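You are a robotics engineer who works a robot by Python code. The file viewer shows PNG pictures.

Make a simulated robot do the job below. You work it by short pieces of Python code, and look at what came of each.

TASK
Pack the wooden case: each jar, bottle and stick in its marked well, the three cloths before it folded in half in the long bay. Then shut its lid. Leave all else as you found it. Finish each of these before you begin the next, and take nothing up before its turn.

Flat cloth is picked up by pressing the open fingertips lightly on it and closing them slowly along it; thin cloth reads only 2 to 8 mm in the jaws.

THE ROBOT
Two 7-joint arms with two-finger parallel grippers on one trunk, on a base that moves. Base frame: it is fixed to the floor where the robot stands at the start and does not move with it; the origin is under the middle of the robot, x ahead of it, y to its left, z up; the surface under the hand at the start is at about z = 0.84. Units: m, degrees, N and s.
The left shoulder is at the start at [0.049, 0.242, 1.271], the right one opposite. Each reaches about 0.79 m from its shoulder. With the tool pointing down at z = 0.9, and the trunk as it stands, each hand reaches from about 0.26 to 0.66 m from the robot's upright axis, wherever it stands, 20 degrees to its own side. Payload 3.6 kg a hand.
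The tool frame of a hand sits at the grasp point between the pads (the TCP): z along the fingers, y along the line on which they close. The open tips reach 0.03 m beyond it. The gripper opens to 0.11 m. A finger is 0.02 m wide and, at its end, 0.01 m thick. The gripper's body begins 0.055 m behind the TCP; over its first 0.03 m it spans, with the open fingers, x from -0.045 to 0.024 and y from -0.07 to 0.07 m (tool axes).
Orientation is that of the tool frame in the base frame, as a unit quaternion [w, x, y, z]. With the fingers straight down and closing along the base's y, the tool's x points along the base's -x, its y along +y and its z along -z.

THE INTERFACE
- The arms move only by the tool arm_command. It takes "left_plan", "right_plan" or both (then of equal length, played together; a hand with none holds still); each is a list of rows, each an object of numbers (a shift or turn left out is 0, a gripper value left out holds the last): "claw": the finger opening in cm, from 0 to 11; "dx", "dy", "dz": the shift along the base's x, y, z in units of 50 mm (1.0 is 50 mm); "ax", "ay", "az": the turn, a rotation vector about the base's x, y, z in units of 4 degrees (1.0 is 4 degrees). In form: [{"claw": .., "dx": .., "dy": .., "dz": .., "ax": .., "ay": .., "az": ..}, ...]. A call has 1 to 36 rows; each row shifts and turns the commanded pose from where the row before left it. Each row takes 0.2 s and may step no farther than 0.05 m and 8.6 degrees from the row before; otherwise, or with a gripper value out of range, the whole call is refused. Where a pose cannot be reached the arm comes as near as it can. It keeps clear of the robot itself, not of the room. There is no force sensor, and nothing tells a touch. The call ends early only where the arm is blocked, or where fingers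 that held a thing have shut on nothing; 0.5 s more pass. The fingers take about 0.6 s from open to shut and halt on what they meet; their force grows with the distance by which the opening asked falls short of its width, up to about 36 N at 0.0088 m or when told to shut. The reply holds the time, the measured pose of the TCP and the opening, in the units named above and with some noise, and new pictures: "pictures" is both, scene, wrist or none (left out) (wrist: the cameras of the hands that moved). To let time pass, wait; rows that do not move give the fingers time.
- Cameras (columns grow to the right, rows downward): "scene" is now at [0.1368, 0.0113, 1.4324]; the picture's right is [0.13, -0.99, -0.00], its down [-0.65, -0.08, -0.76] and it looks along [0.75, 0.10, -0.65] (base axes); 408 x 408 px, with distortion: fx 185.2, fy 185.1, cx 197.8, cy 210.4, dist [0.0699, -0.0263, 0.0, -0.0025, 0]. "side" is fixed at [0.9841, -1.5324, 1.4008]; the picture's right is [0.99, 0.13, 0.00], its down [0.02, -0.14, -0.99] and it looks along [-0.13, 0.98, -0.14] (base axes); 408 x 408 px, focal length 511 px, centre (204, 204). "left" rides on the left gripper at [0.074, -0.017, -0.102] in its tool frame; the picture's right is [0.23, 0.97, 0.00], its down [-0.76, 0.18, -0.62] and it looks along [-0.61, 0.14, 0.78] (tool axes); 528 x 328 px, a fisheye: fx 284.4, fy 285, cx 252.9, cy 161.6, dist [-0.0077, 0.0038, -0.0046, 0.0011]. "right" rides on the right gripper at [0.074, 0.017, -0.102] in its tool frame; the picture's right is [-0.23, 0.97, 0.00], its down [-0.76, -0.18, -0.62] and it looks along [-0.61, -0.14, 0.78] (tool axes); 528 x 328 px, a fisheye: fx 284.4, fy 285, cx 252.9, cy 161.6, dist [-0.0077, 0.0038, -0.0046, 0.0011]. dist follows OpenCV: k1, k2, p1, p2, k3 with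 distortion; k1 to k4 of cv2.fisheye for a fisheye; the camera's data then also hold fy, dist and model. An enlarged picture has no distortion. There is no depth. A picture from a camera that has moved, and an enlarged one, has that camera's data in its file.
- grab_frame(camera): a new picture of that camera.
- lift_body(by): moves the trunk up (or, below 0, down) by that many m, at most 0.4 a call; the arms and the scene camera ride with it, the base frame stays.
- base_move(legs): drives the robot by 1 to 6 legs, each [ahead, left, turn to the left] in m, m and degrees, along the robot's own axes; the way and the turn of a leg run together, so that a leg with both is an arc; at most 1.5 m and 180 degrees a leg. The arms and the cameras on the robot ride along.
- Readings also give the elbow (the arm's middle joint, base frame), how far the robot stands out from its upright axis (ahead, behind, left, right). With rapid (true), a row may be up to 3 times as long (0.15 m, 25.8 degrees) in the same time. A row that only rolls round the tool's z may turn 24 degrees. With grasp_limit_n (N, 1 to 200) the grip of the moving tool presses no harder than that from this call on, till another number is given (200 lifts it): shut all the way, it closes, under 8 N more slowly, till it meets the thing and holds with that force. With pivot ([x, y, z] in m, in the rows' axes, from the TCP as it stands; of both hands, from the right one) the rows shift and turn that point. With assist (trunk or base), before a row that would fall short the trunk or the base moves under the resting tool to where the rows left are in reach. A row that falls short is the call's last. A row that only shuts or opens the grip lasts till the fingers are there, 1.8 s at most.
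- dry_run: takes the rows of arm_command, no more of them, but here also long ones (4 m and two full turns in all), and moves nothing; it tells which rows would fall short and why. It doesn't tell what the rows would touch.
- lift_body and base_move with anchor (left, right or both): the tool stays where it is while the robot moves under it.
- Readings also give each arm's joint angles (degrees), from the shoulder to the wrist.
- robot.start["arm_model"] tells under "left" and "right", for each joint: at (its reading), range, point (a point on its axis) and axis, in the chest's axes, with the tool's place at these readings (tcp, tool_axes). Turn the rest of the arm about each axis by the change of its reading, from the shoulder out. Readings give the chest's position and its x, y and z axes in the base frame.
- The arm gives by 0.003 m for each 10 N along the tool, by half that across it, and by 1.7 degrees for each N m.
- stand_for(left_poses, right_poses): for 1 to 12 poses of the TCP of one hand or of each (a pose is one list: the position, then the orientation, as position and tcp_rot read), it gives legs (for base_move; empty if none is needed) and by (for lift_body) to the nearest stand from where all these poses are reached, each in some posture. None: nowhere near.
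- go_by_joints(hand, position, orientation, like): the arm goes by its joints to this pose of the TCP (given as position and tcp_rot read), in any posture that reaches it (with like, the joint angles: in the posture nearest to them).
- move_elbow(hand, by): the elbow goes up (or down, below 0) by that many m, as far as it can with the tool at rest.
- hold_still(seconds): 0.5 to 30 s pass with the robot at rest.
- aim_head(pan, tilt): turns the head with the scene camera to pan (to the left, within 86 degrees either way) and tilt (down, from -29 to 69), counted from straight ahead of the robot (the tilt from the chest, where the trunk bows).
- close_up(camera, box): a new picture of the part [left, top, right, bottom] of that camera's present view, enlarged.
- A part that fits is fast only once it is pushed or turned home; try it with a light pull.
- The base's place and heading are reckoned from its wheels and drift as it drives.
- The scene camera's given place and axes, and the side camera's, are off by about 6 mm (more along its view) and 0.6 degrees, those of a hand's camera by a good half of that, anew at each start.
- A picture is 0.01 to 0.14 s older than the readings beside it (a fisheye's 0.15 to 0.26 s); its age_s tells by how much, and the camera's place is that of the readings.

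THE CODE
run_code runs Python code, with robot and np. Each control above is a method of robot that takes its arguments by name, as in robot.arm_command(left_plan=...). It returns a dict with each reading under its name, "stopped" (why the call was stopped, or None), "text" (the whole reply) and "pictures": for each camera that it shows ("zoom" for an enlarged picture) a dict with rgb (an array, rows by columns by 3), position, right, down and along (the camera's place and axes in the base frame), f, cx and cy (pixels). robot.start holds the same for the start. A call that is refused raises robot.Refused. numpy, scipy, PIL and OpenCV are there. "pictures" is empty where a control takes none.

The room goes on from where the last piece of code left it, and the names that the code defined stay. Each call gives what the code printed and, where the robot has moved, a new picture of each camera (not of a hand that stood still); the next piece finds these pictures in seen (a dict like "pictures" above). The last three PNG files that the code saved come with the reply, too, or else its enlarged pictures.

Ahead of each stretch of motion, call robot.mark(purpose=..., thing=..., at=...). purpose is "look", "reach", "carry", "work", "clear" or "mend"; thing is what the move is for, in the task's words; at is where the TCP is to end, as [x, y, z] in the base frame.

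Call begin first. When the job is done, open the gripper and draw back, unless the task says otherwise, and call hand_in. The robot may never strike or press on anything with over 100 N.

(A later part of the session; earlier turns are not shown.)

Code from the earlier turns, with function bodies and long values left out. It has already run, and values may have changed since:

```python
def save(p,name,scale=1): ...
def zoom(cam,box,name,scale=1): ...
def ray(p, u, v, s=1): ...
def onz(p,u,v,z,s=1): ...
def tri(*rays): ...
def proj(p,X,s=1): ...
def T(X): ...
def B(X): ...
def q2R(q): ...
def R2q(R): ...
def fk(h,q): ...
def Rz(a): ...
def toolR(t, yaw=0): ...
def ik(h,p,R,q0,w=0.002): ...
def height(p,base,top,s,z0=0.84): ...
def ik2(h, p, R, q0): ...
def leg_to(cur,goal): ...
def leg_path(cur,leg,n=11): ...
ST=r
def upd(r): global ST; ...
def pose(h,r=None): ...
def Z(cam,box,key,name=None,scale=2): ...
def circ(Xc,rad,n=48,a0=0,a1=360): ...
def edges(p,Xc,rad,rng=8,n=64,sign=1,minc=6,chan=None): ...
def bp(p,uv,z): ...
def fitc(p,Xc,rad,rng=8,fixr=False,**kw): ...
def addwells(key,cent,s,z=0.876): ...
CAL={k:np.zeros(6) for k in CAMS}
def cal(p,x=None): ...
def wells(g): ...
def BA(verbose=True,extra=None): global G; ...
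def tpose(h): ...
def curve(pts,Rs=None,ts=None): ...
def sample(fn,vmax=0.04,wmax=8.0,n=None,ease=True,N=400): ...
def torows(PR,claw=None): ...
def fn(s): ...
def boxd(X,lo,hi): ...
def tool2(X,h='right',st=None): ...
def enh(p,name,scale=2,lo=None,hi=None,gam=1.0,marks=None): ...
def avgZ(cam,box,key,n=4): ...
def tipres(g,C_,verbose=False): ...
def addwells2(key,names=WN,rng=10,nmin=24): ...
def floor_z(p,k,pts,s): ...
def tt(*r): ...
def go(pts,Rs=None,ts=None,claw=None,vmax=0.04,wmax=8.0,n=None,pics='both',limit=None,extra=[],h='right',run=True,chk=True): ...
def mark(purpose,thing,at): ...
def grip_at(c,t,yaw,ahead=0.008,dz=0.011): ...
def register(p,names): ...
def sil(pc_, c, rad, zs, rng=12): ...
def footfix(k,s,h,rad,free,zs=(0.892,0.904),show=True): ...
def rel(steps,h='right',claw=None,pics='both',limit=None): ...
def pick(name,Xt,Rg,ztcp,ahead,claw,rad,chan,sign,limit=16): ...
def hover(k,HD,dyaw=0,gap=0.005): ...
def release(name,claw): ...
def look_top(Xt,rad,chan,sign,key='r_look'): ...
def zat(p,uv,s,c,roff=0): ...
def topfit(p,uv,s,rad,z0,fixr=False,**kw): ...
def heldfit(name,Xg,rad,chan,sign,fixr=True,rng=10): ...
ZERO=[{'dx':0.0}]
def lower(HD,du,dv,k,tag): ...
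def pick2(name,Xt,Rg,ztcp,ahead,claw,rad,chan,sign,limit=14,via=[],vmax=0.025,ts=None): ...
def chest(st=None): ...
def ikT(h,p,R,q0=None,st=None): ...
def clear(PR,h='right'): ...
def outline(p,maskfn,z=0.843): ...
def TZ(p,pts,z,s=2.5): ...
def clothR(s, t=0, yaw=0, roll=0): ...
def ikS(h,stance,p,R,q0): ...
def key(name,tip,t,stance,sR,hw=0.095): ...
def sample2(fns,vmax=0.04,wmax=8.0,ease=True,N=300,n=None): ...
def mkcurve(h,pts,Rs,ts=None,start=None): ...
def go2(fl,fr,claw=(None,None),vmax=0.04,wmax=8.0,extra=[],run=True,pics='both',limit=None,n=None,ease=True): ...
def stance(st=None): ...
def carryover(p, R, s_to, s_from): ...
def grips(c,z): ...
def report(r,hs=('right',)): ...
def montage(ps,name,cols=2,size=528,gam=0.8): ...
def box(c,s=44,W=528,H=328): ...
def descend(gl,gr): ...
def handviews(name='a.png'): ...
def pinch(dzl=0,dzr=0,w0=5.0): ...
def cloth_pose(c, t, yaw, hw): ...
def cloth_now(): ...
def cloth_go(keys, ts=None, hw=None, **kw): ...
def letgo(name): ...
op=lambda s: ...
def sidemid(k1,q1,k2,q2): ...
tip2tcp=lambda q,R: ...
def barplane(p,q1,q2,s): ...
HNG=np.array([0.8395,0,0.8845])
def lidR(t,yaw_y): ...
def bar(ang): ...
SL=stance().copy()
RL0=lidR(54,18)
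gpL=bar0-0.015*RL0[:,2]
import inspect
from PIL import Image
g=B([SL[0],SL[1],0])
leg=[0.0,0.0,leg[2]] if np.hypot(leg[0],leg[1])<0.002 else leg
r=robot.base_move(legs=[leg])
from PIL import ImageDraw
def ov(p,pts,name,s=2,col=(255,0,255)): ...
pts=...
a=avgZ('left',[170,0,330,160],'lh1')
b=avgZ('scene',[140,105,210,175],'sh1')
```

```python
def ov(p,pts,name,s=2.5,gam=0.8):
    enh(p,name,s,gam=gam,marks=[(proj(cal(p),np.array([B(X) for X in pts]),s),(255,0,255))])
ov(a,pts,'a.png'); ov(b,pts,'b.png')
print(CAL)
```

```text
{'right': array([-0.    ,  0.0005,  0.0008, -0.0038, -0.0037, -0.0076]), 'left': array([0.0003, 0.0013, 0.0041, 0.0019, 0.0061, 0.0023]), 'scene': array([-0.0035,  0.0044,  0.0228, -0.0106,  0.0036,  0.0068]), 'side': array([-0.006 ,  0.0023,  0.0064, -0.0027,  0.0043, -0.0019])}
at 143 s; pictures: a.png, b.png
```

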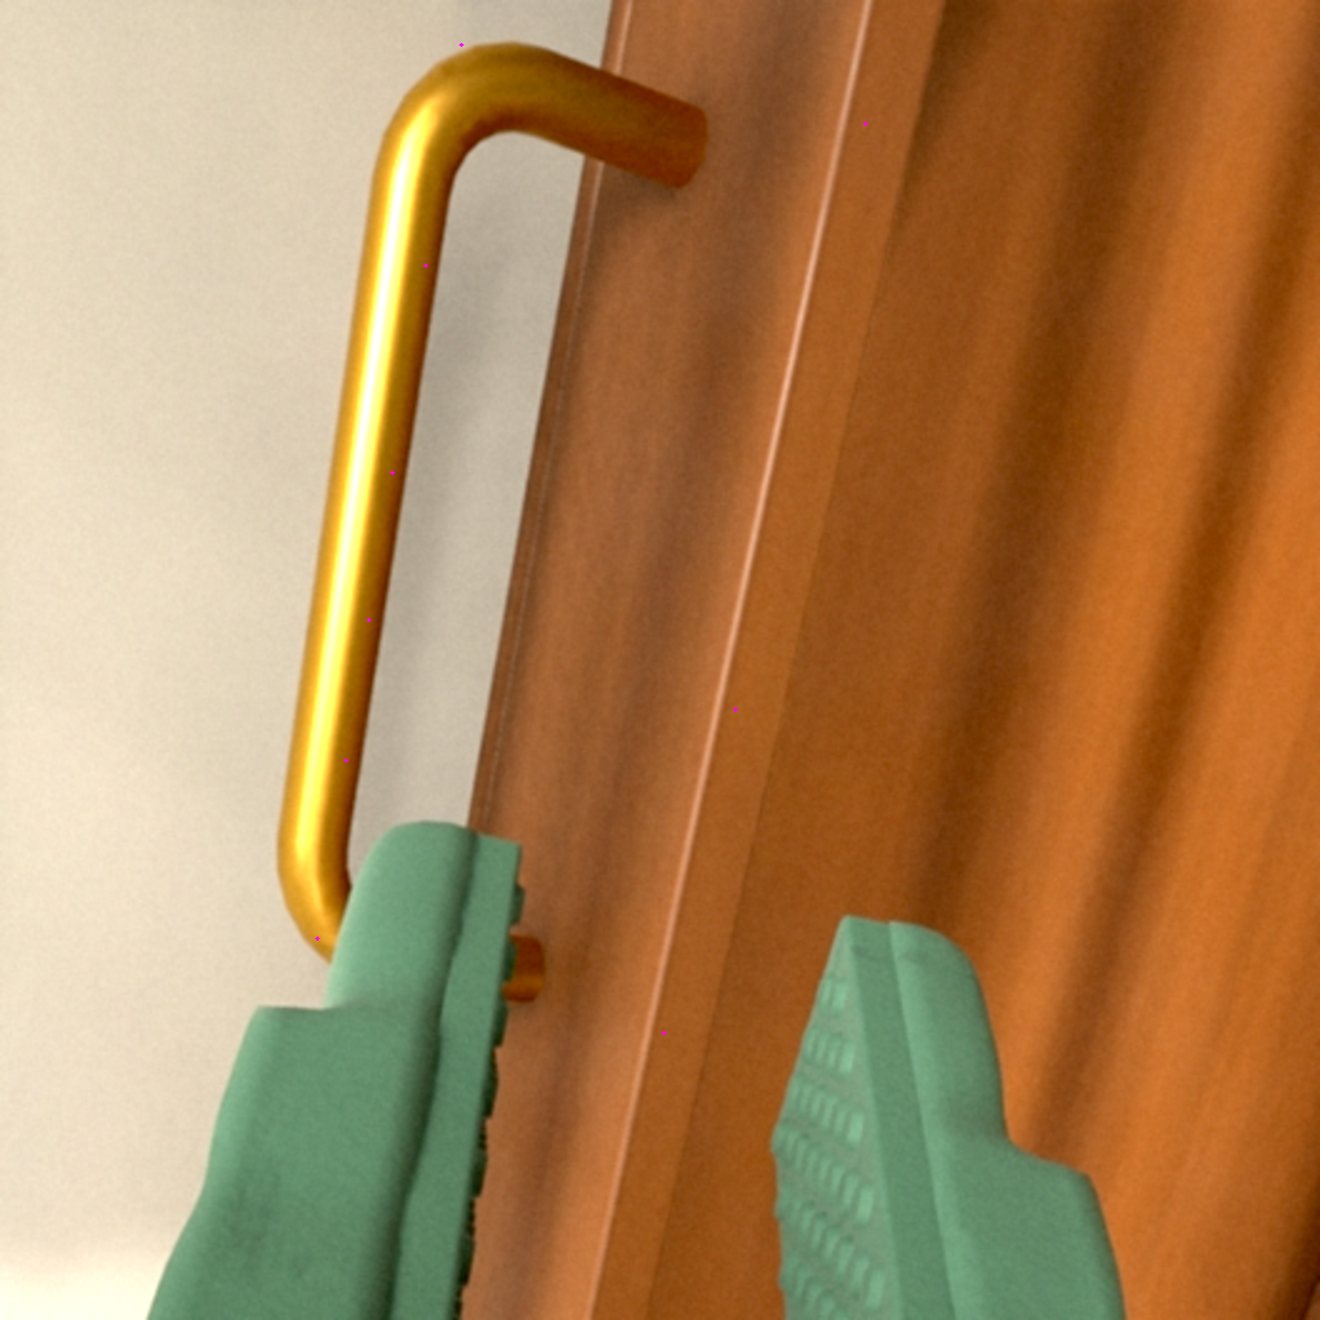

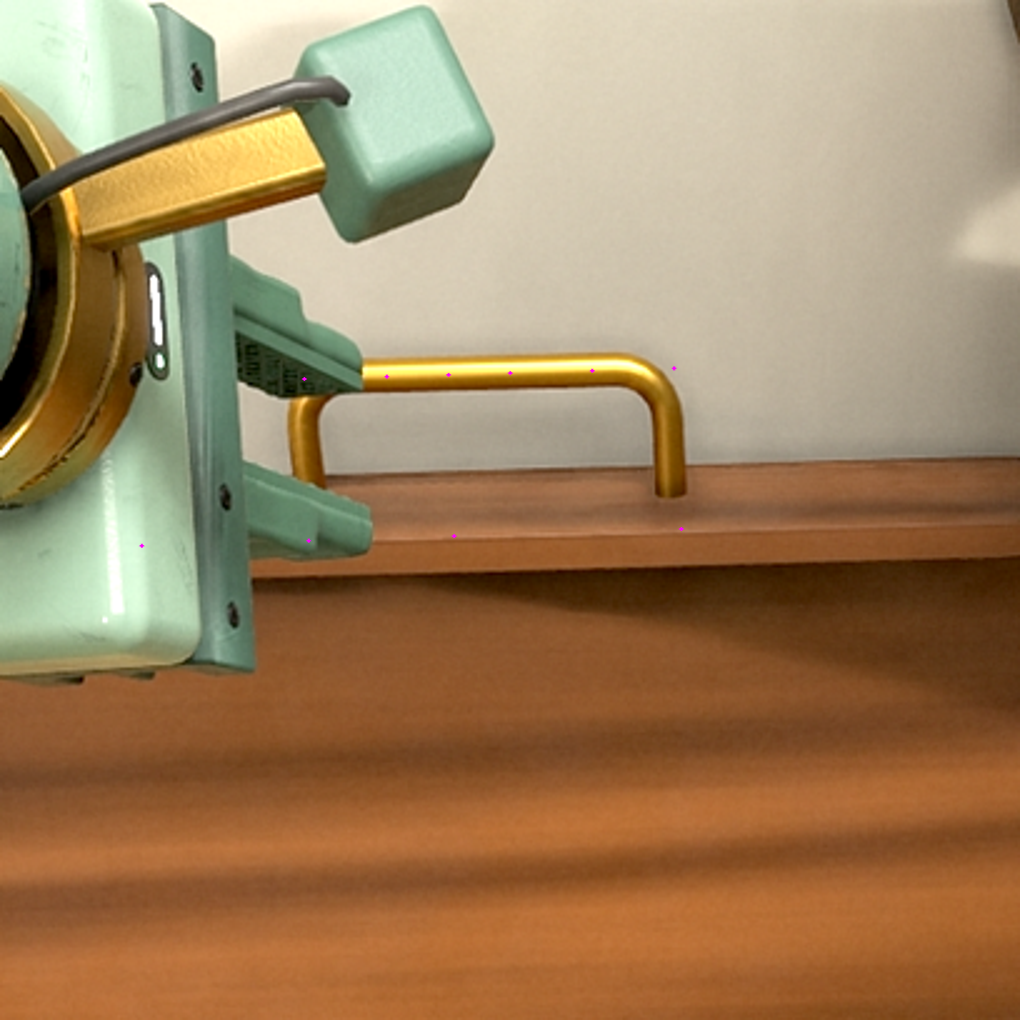

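```python
p,R=tpose('left'); w=ST['left_width']
tips=[p+R@np.array([x,sy*(w/2+d),0.03]) for x in (-0.01,0.01) for sy in (-1,1) for d in (0,0.01)]
for X in tips: print(np.round(R.T@(X-p),4), np.round(proj(cal(a),B(X),2.5)), np.round(proj(a,B(X),2.5)), np.round(proj(cal(b),B(X),2.5)))
ov(a,tips,'a.png'); ov(b,tips,'b.png')
# handle centreline rays in left cam
ca=cal(a)
for q in [(408,200),(362,480),(318,800)]:
    o,d=ray(ca,*q,2.5); o=T(o); d=T(d)
    print(q,[np.round(o+d*(u-o[0])/d[0],4) for u in (0.90,0.906,0.912)])
for q in [(868,0),(735,650),(595,1300)]:
    o,d=ray(ca,*q,2.5); o=T(o); d=T(d)
    print('rim',q,[np.round(o+d*(u-o[0])/d[0],4) for u in (0.868,0.872,0.876)])
for q in [(690,148),(528,968)]:
    o,d=ray(ca,*q,2.5); o=T(o); d=T(d)
    print('foot',q,[np.round(o+d*(u-o[0])/d[0],4) for u in (0.895,0.900,0.905)])
```

```text
[-0.01   -0.0111  0.03  ] [[ 493. 1092.]] [[ 514. 1111.]] [[286. 391.]]
[-0.01  -0.021  0.03 ] [[ 361. 1066.]] [[ 386. 1086.]] [[282. 341.]]
[-0.01   0.011  0.03 ] [[ 776. 1147.]] [[ 790. 1165.]] [[294. 499.]]
[-0.01    0.0211  0.03  ] [[ 900. 1172.]] [[ 911. 1189.]] [[298. 547.]]
[ 0.01   -0.0111  0.03  ] [[543. 851.]] [[564. 879.]] [[371. 382.]]
[ 0.01  -0.021  0.03 ] [[399. 820.]] [[425. 850.]] [[368. 331.]]
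[0.01   0.0111 0.03  ] [[849. 917.]] [[861. 943.]] [[379. 491.]]
[0.01  0.021 0.03 ] [[983. 946.]] [[992. 971.]] [[382. 540.]]
(408, 200) [array([ 0.9   , -0.4141,  1.11  ]), array([ 0.906 , -0.4151,  1.1062]), array([ 0.912 , -0.4161,  1.1025])]
(362, 480) [array([ 0.9   , -0.3883,  1.1102]), array([ 0.906 , -0.3885,  1.1065]), array([ 0.912 , -0.3887,  1.1027])]
(318, 800) [array([ 0.9   , -0.3562,  1.1095]), array([ 0.906 , -0.3553,  1.1057]), array([ 0.912 , -0.3545,  1.1019])]
rim (868, 0) [array([ 0.868 , -0.438 ,  1.0856]), array([ 0.872 , -0.4394,  1.082 ]), array([ 0.876 , -0.4408,  1.0784])]
rim (735, 650) [array([ 0.868 , -0.3808,  1.0844]), array([ 0.872 , -0.3807,  1.0808]), array([ 0.876 , -0.3807,  1.0771])]
rim (595, 1300) [array([ 0.868 , -0.3099,  1.084 ]), array([ 0.872 , -0.3081,  1.0804]), array([ 0.876 , -0.3062,  1.0767])]
foot (690, 148) [array([ 0.895 , -0.4273,  1.081 ]), array([ 0.9   , -0.4285,  1.077 ]), array([ 0.905 , -0.4297,  1.073 ])]
foot (528, 968) [array([ 0.895 , -0.3408,  1.081 ]), array([ 0.9   , -0.3397,  1.077 ]), array([ 0.905 , -0.3385,  1.073 ])]
at 143 s; pictures: a.png, b.png
```

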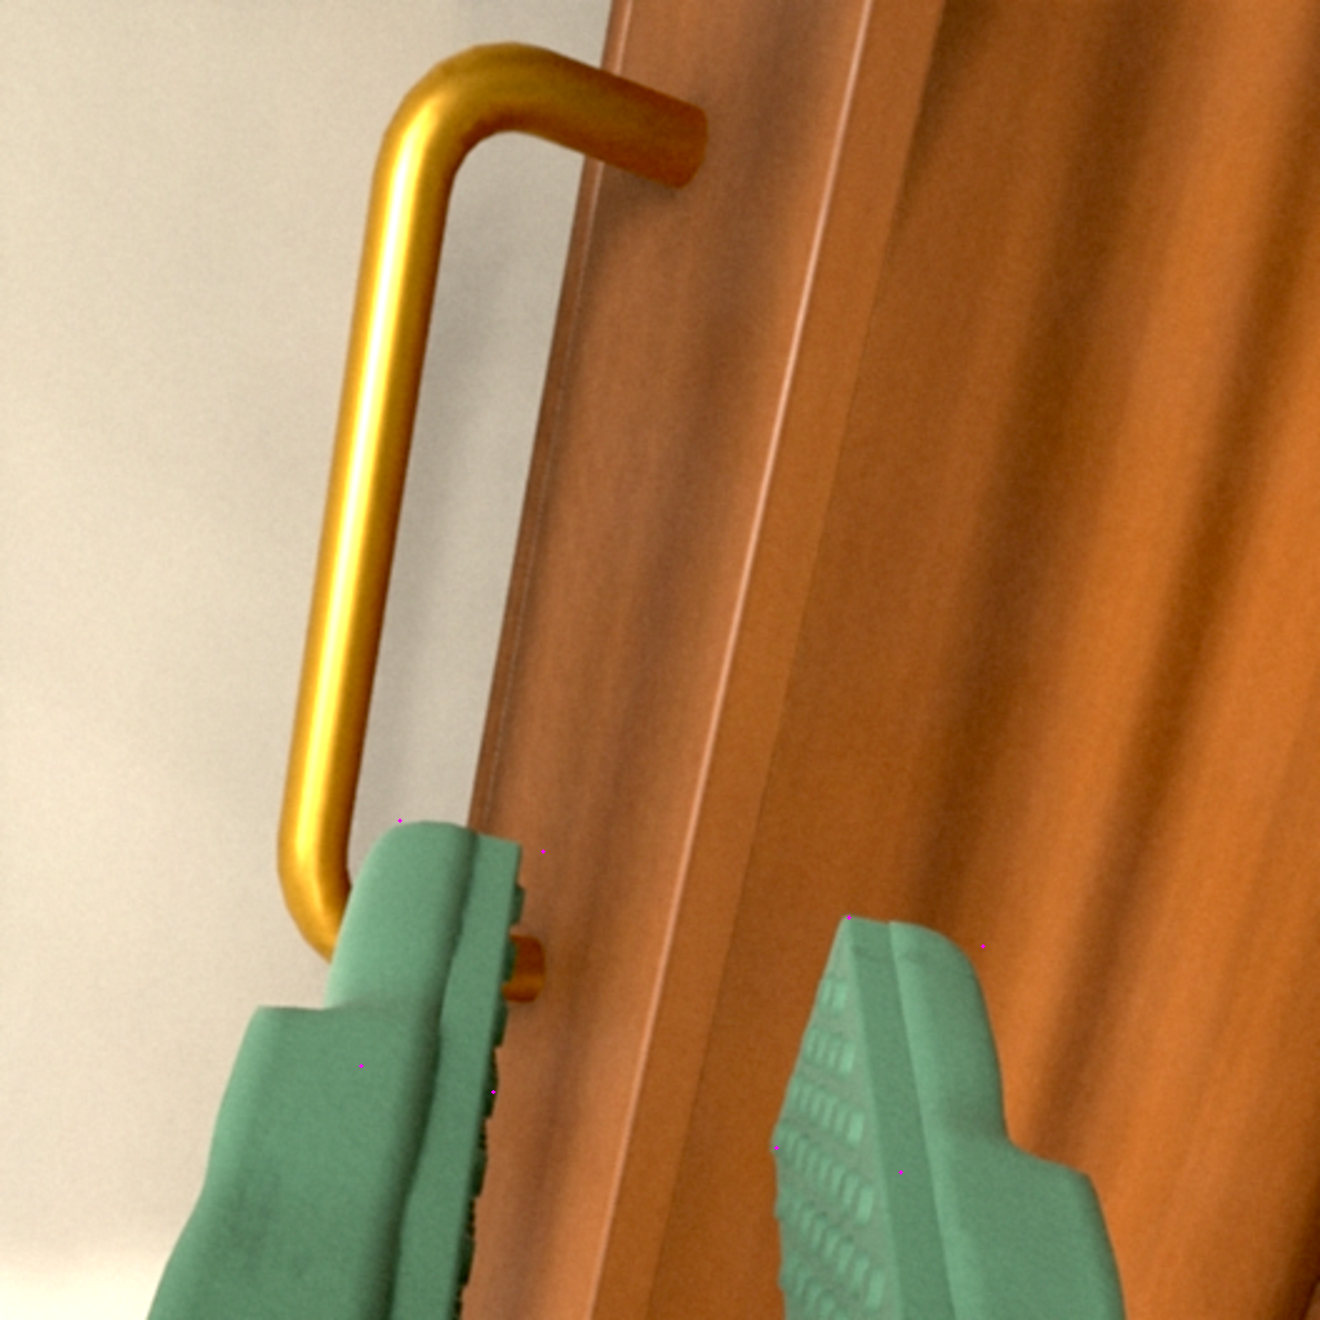

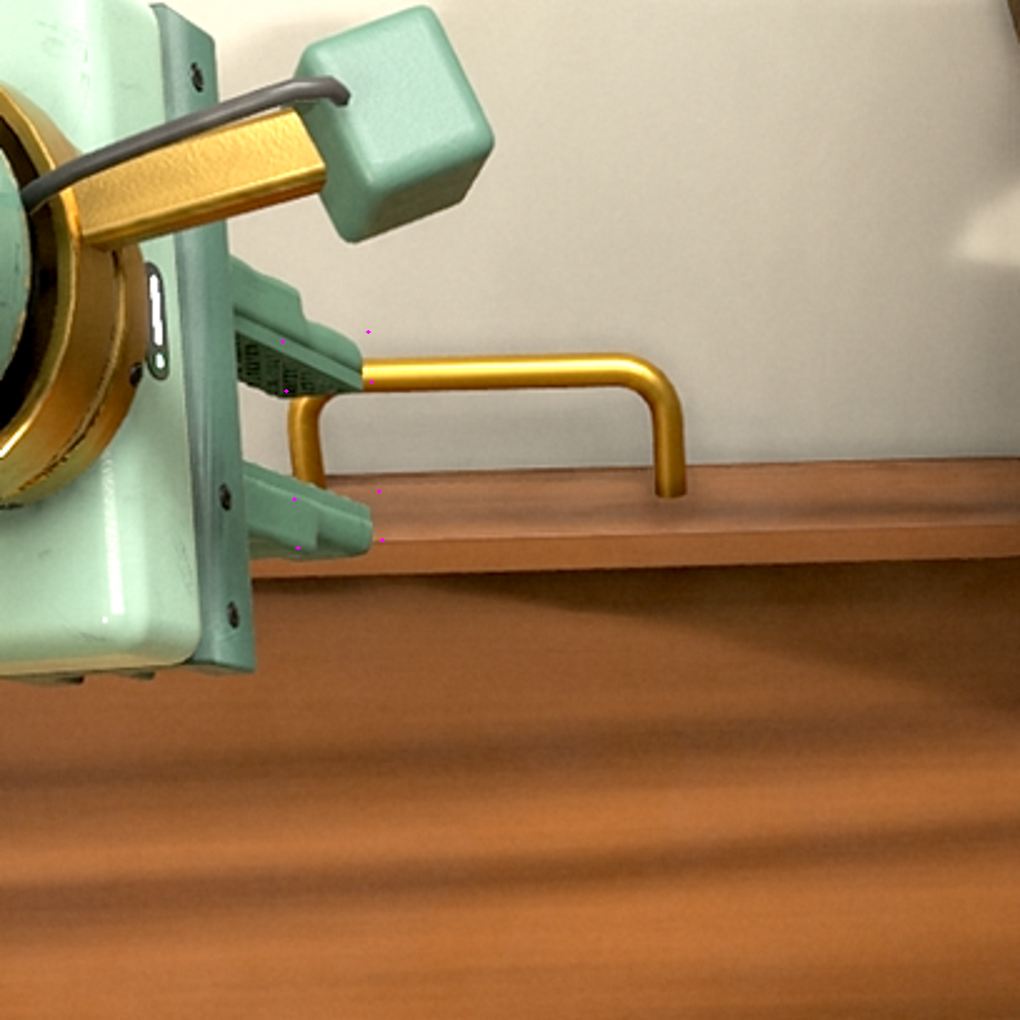

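```python
bar0=np.array([0.906,-0.378,1.1058]); HNG=HNG+np.array([0,0,0.002]); print(HNG)
gpL=bar0-0.015*RL0[:,2]
# whole-arc dry run first
angs=np.array([0,12,25,50,75,99.7]); tl=np.array([54,47,41,32,27,25])
from scipy.interpolate import PchipInterpolator
tf=PchipInterpolator(angs,tl)
def lidpose(a_):
    R=lidR(float(tf(min(a_,99.7))),18); return bar(a_)-0.015*R[:,2],R
PR=[tpose('left')]+[(gpL-0.03*RL0[:,2],RL0)]+[lidpose(x) for x in np.linspace(0,99.7,21)]
print(robot.dry_run(left_plan=torows(PR,None))['text'])
print(bar(0),bar(50),bar(99.7))
```

```text
[0.8395 0.     0.8865]
every row is in reach
[ 0.906  -0.378   1.1058] [ 0.7143 -0.378   1.0784] [ 0.6121 -0.378   0.9151]
at 143 s; pictures: scene, side
```

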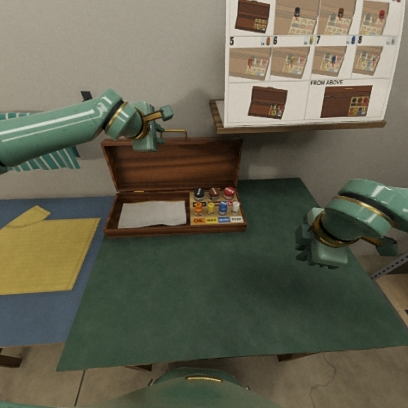

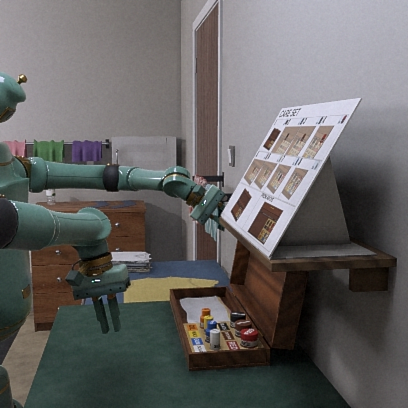

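```python
mark('reach','lid of the wooden case',gpL)
zz=RL0[:,2]
r=go([gpL-0.05*zz+np.array([0,0,-0.002]),gpL-0.025*zz,gpL],RL0,h='left',chk=False,vmax=0.022,extra=ZERO)
a=avgZ('left',[160,20,340,200],'lh2'); b=avgZ('scene',[140,105,210,175],'sh2')
pts=[[0.906,v,1.1058] for v in (-0.34,-0.36,-0.378,-0.39,-0.41,-0.43)]+[[0.872,v,1.081] for v in (-0.3,-0.34,-0.375,-0.43)]
ov(a,pts,'a.png',2); ov(b,pts,'b.png',2)
```

```text
rows 8 clear [ 0.073  0.148 -0.026]
stopped: None t 145.0
left [ 0.8938 -0.374   1.1141] tilt 56.0 ydir [-0.588  0.003 -0.809] w 0.0221 [86.6, 13.3, -80.3, 39.4, -126.9, 39.9, -68.8]
chest [ 0.1302 -0.4287  1.2723]
at 145 s; pictures: scene, left, side, a.png, b.png
```

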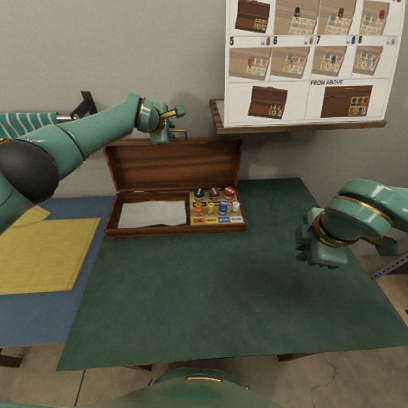

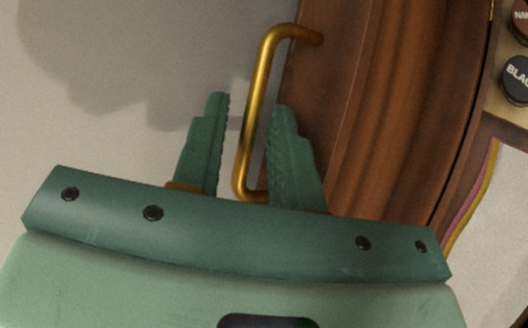

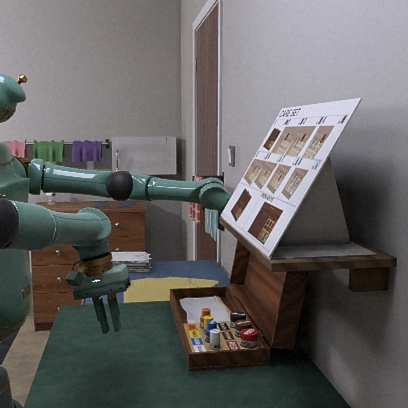

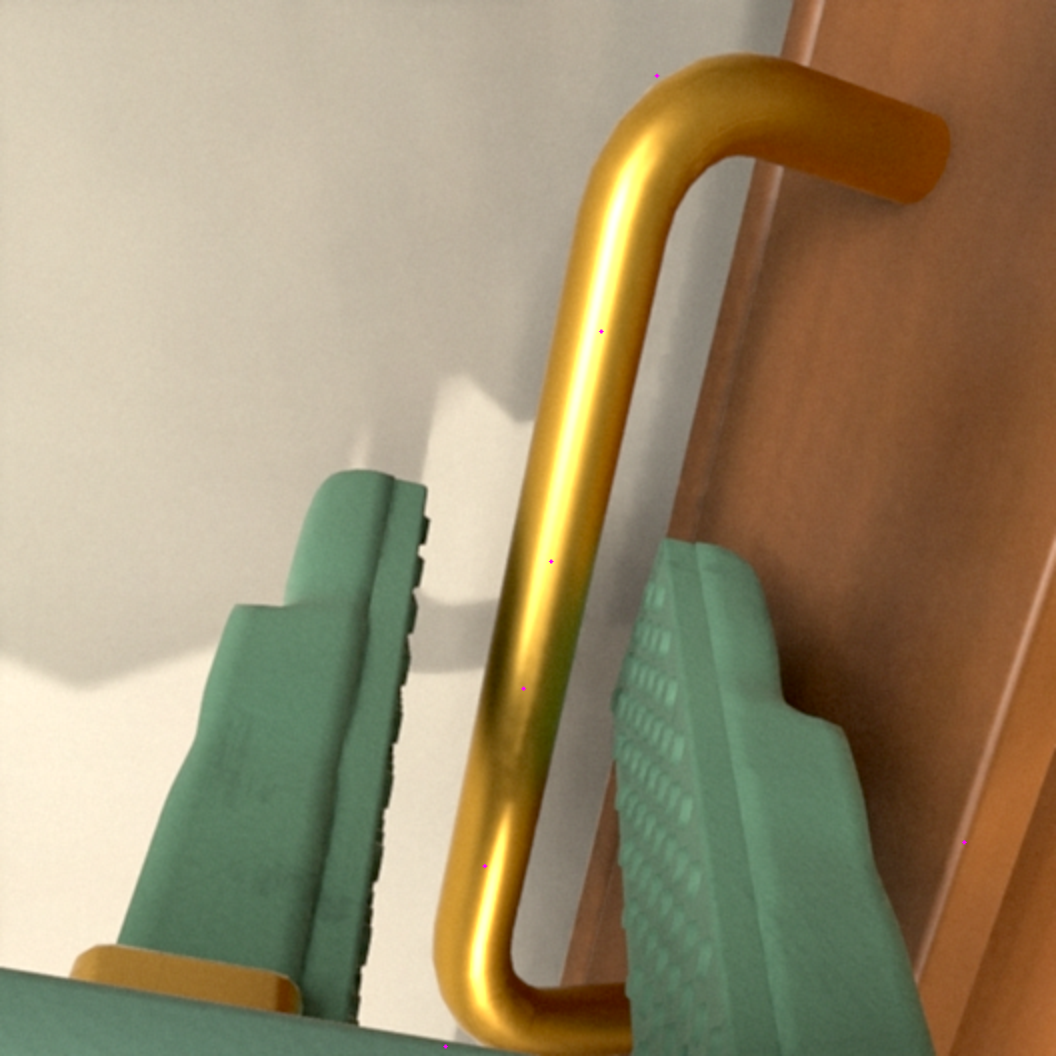

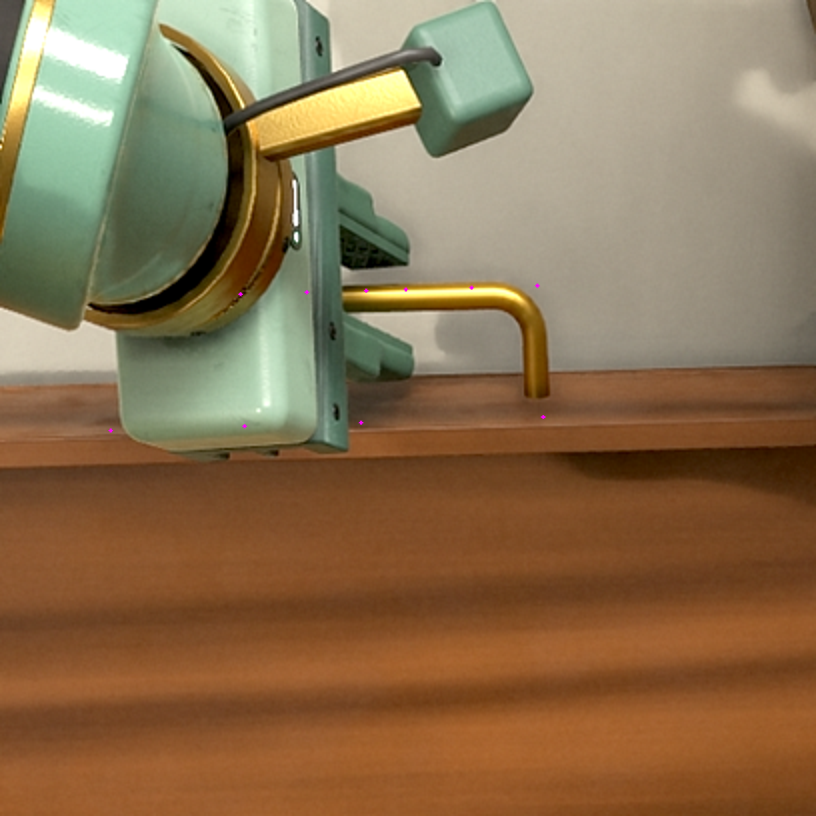

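```python
p0,R0=tpose('left')
steps=np.array([1.5,3,4.5,6,6.5,6.5,6.5,6.5,6.5,6.5,6.5,6.5,6.5,6,5,4,3.2,2.5,1.9,1.4,1.0,0.6]); A=np.cumsum(steps)/steps.sum()*99.7
pe,Re=lidpose(0); dv=p0[1]-pe[1]
PR=[(p0,R0)]+[(lidpose(x)[0]+np.array([0,dv,0]),lidpose(x)[1]) for x in A]
rows=[dict(claw=0.0)]+torows(PR,None)+ZERO
print(robot.dry_run(left_plan=rows)['text'], len(rows), PR[-1][0])
mark('work','lid of the wooden case',PR[-1][0])
r=robot.arm_command(left_plan=rows,grasp_limit_n=14,pictures='both'); report(r,('left',))
a=avgZ('side',[150,250,290,390],'sl1'); b=avgZ('scene',[95,165,265,265],'sh3')
enh(a,'a.png',2.5,gam=0.7); enh(b,'b.png',2.5,gam=0.7)
```

```text
every row is in reach 24 [ 0.6061 -0.374   0.928 ]
stopped: None t 150.8
left [ 0.6057 -0.3726  0.9287] tilt 30.37 ydir [-0.907 -0.009 -0.42 ] w 0.0078 [71.9, 38.4, -94.3, 105.0, -153.2, 64.7, -24.7]
chest [ 0.1299 -0.4283  1.2723]
at 151 s; pictures: scene, left, side, a.png, b.png
```

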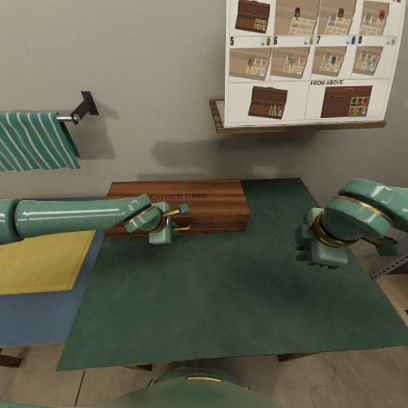

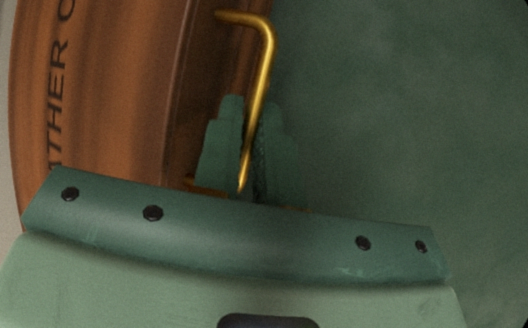

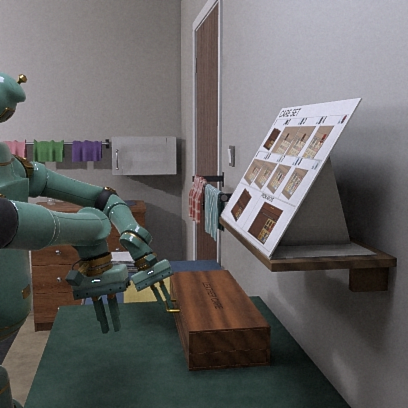

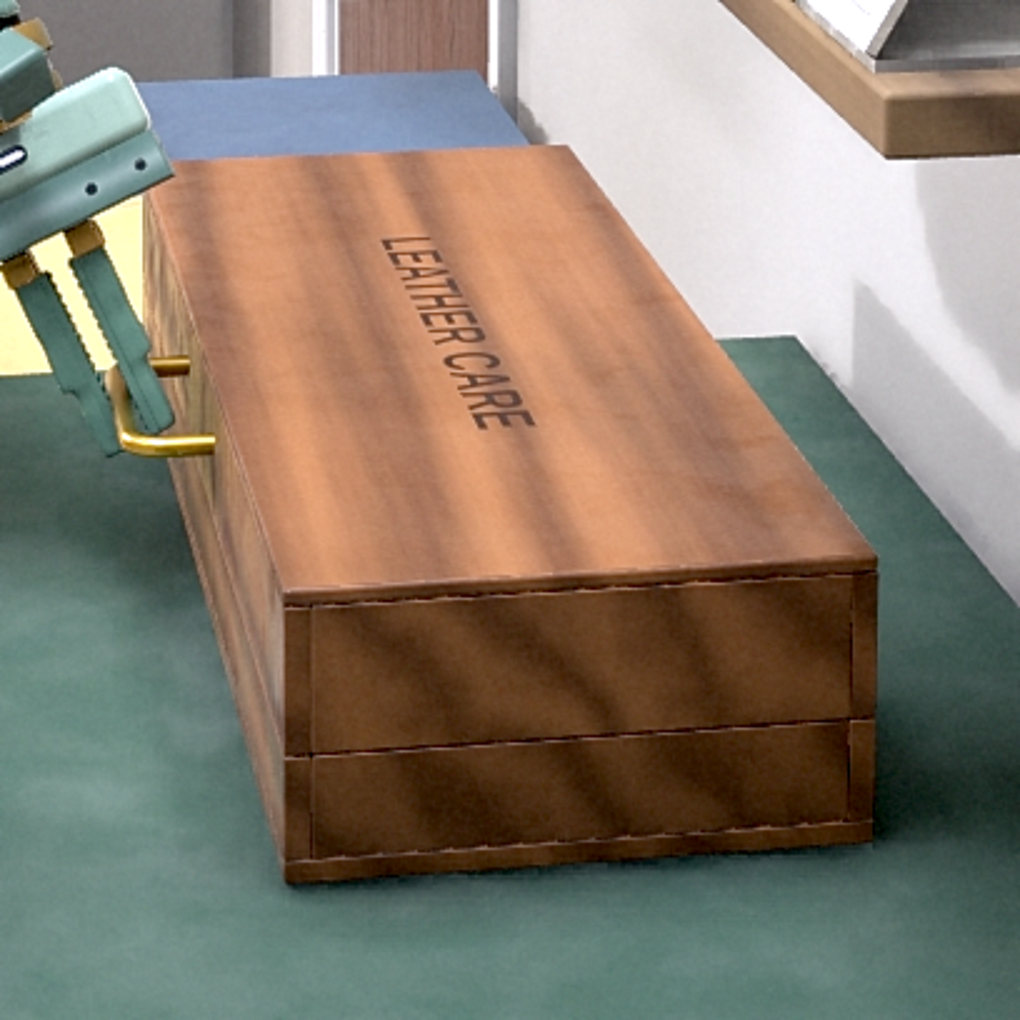

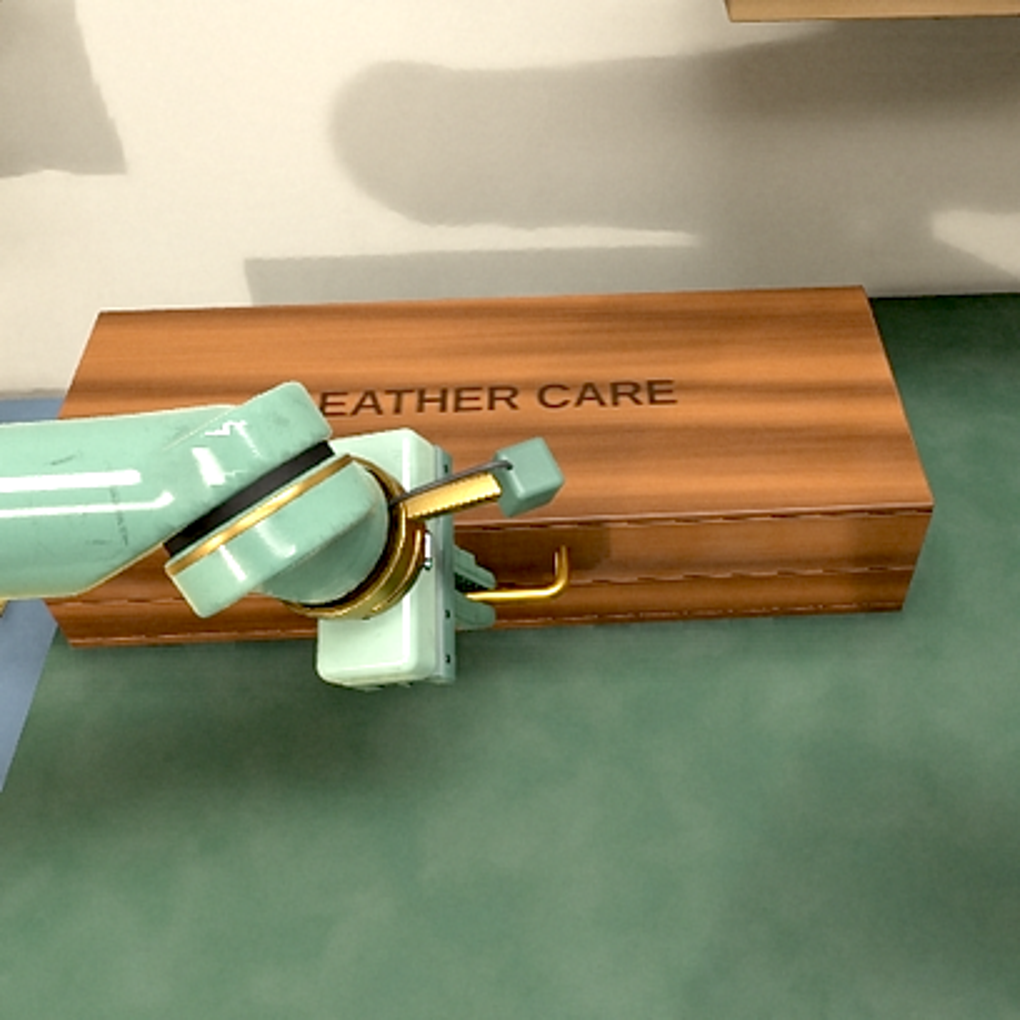

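```python
p0,R0=tpose('left'); zz=R0[:,2]
pe=np.array([0.52,-0.30,1.06])
fn=curve([p0,p0-0.02*zz,p0-0.05*zz,pe],[R0,R0,R0,R0],None)
PR=sample(fn,0.03,8.0)
d=[np.linalg.norm(q[0]-p0) for q in PR[1:]]
rows=torows(PR,None)
for row,x in zip(rows,d): row['claw']=1.8 if x<0.07 else float(min(8.0,1.8+(x-0.07)*70))
rows=[dict(claw=1.8)]+rows
n=len(rows)
print([ (round(x,3),round(r_['claw'],1)) for x,r_ in zip(d,rows[1:])])
print(robot.dry_run(left_plan=rows)['text'])
mark('clear','lid of the wooden case',pe)
r=robot.arm_command(left_plan=rows,pictures='both'); report(r,('left','right'))
a=avgZ('side',[160,290,280,390],'sl2'); b=avgZ('scene',[95,165,265,265],'sh4')
enh(a,'a.png',2.5,gam=0.7); enh(b,'b.png',2.5,gam=0.7)
```

```text
[(np.float64(0.014), 1.8), (np.float64(0.037), 1.8), (np.float64(0.064), 1.8), (np.float64(0.09), 3.2), (np.float64(0.117), 5.1), (np.float64(0.144), 7.0), (np.float64(0.164), 8.0), (np.float64(0.173), 8.0)]
every row is in reach
stopped: None t 153.3
left [ 0.5206 -0.3008  1.0593] tilt 30.44 ydir [-0.908 -0.009 -0.42 ] w 0.08 [84.7, 60.0, -89.9, 137.1, -146.0, 80.1, -26.9]
right [ 0.4608 -0.7013  1.0101] tilt 11.85 ydir [-0.945  0.256 -0.205] w 0.0152 [93.9, 56.6, -105.1, 128.9, -139.6, 91.3, 147.2]
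chest [ 0.1301 -0.4287  1.2722]
at 153 s; pictures: scene, left, side, a.png, b.png
```

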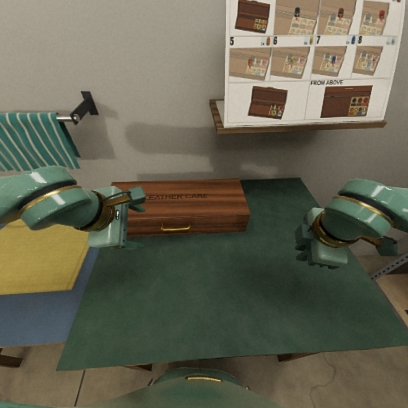

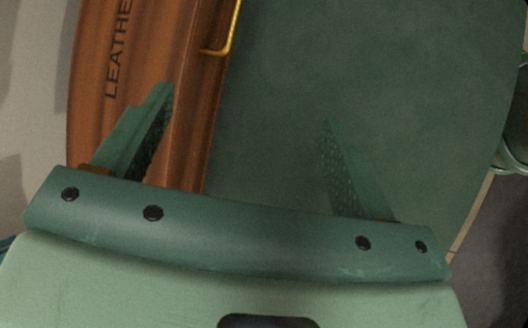

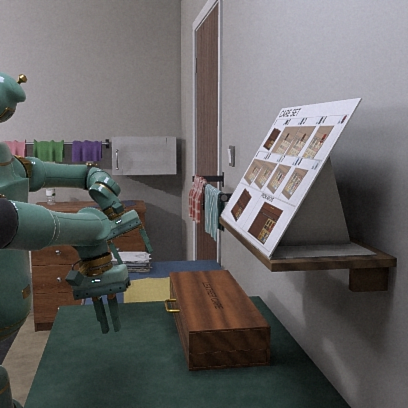

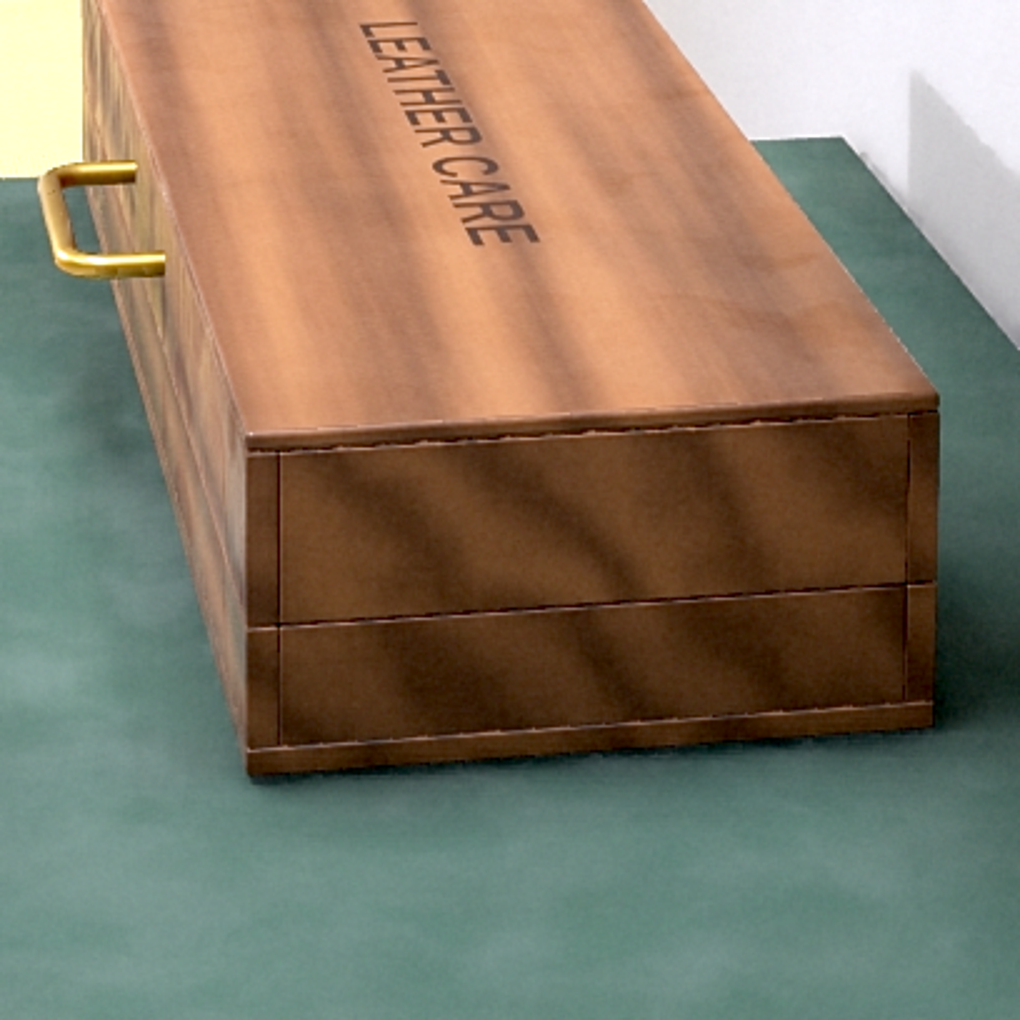

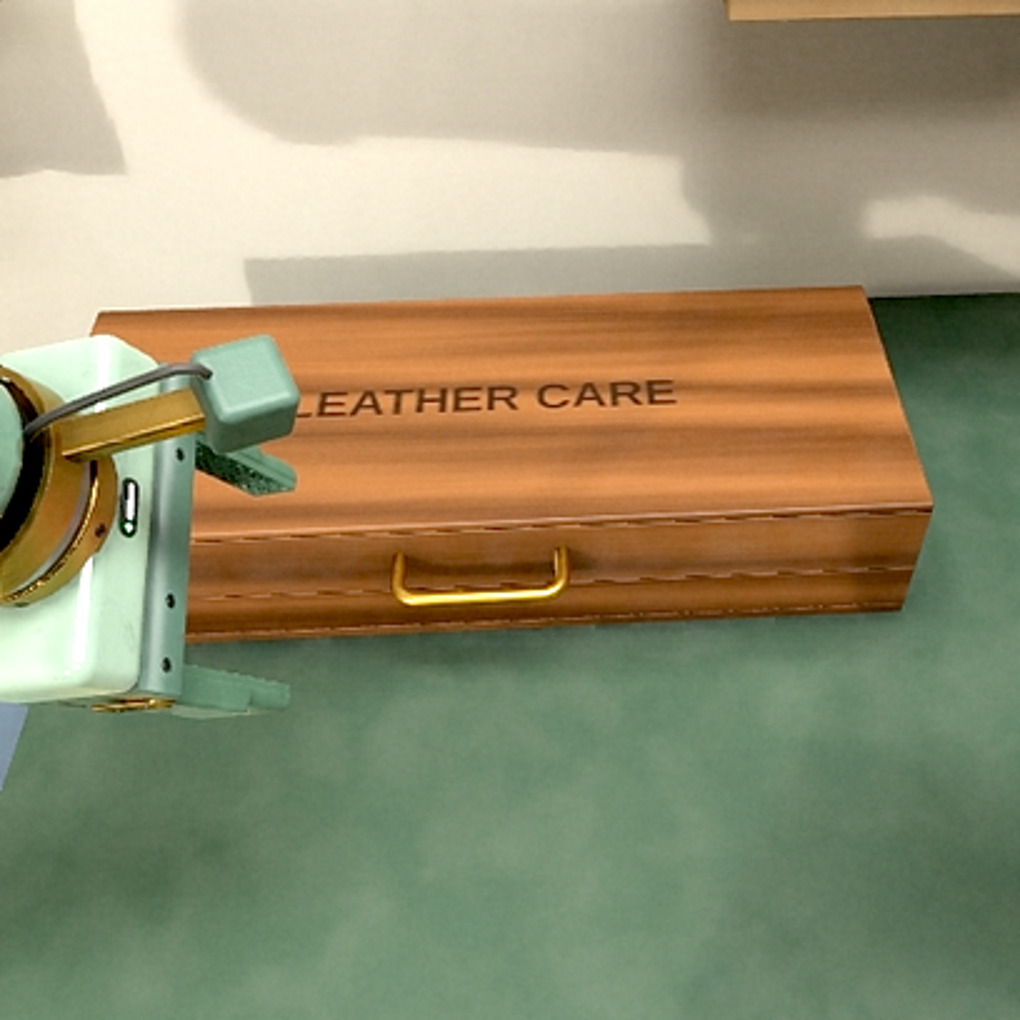

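```python
p0,R0=tpose('right'); pe=p0+np.array([-0.01,0,0.04])
mark('clear','wooden case',pe)
r=go([pe],R0,claw=8.0,h='right',vmax=0.025,chk=False)
a=avgZ('left',[140,0,260,200],'lf'); enh(a,'a.png',2,gam=0.7)
import time
s0=robot.start['pictures']['side']['rgb']; s1=robot.grab_frame(camera='side')['pictures']['side']['rgb']
Image.fromarray(np.hstack([s0,s1])).resize((1632,816),Image.LANCZOS).save('b.png')
```

```text
rows 4 clear [0.311 0.256 0.362]
stopped: None t 154.4
right [ 0.4508 -0.7006  1.0495] tilt 11.77 ydir [-0.945  0.256 -0.204] w 0.0798 [98.7, 58.5, -102.3, 132.7, -135.7, 96.6, 144.9]
chest [ 0.1299 -0.4285  1.2725]
at 154 s; pictures: scene, right, side, a.png, b.png
```

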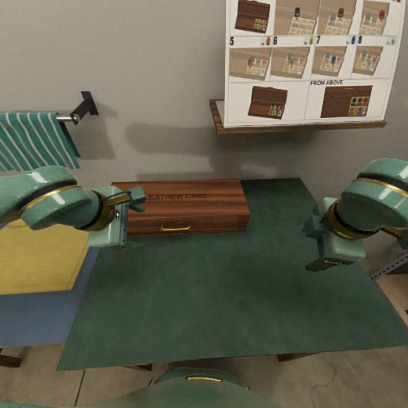

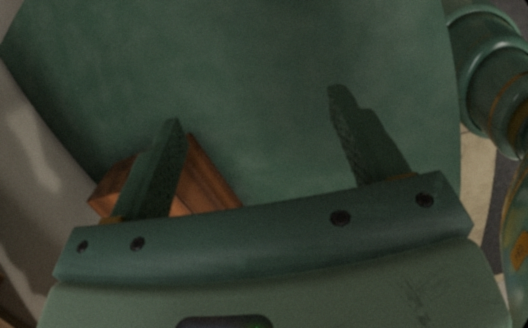

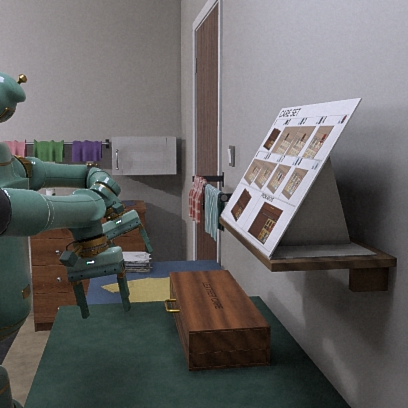

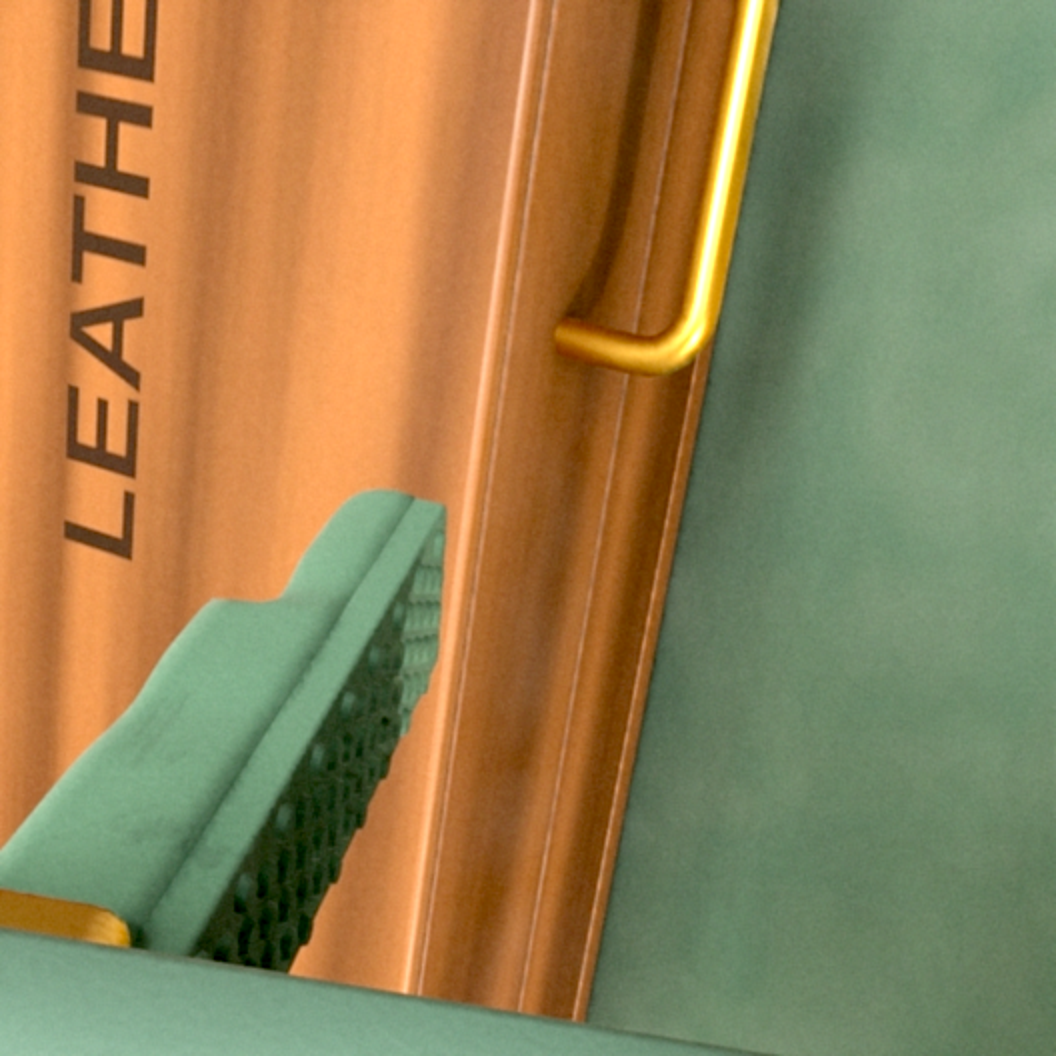

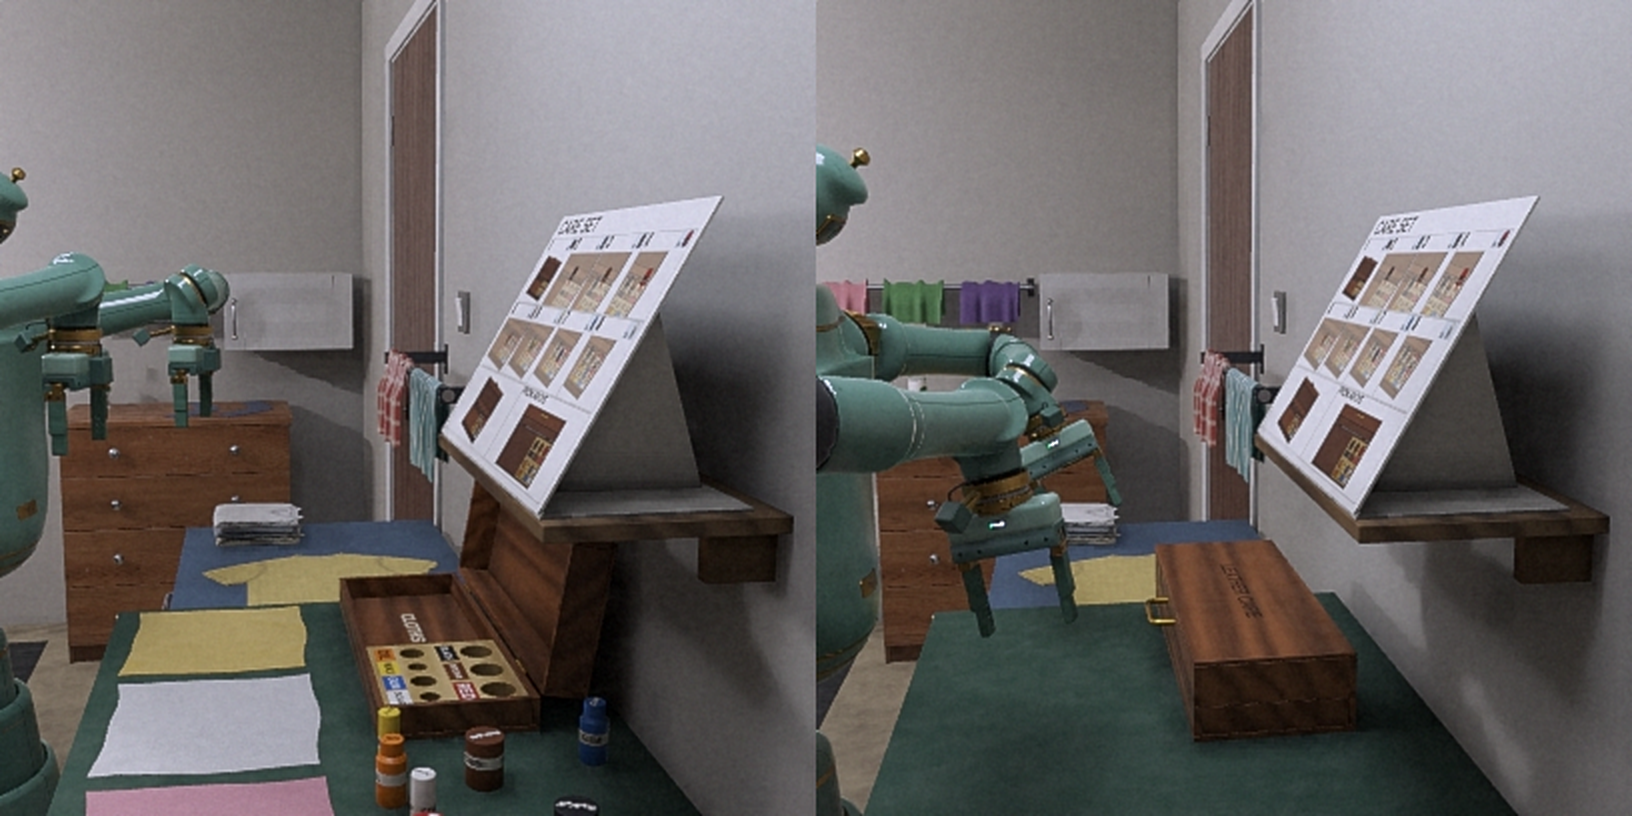

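Request:
hand_in()

```text
Handed in.
```

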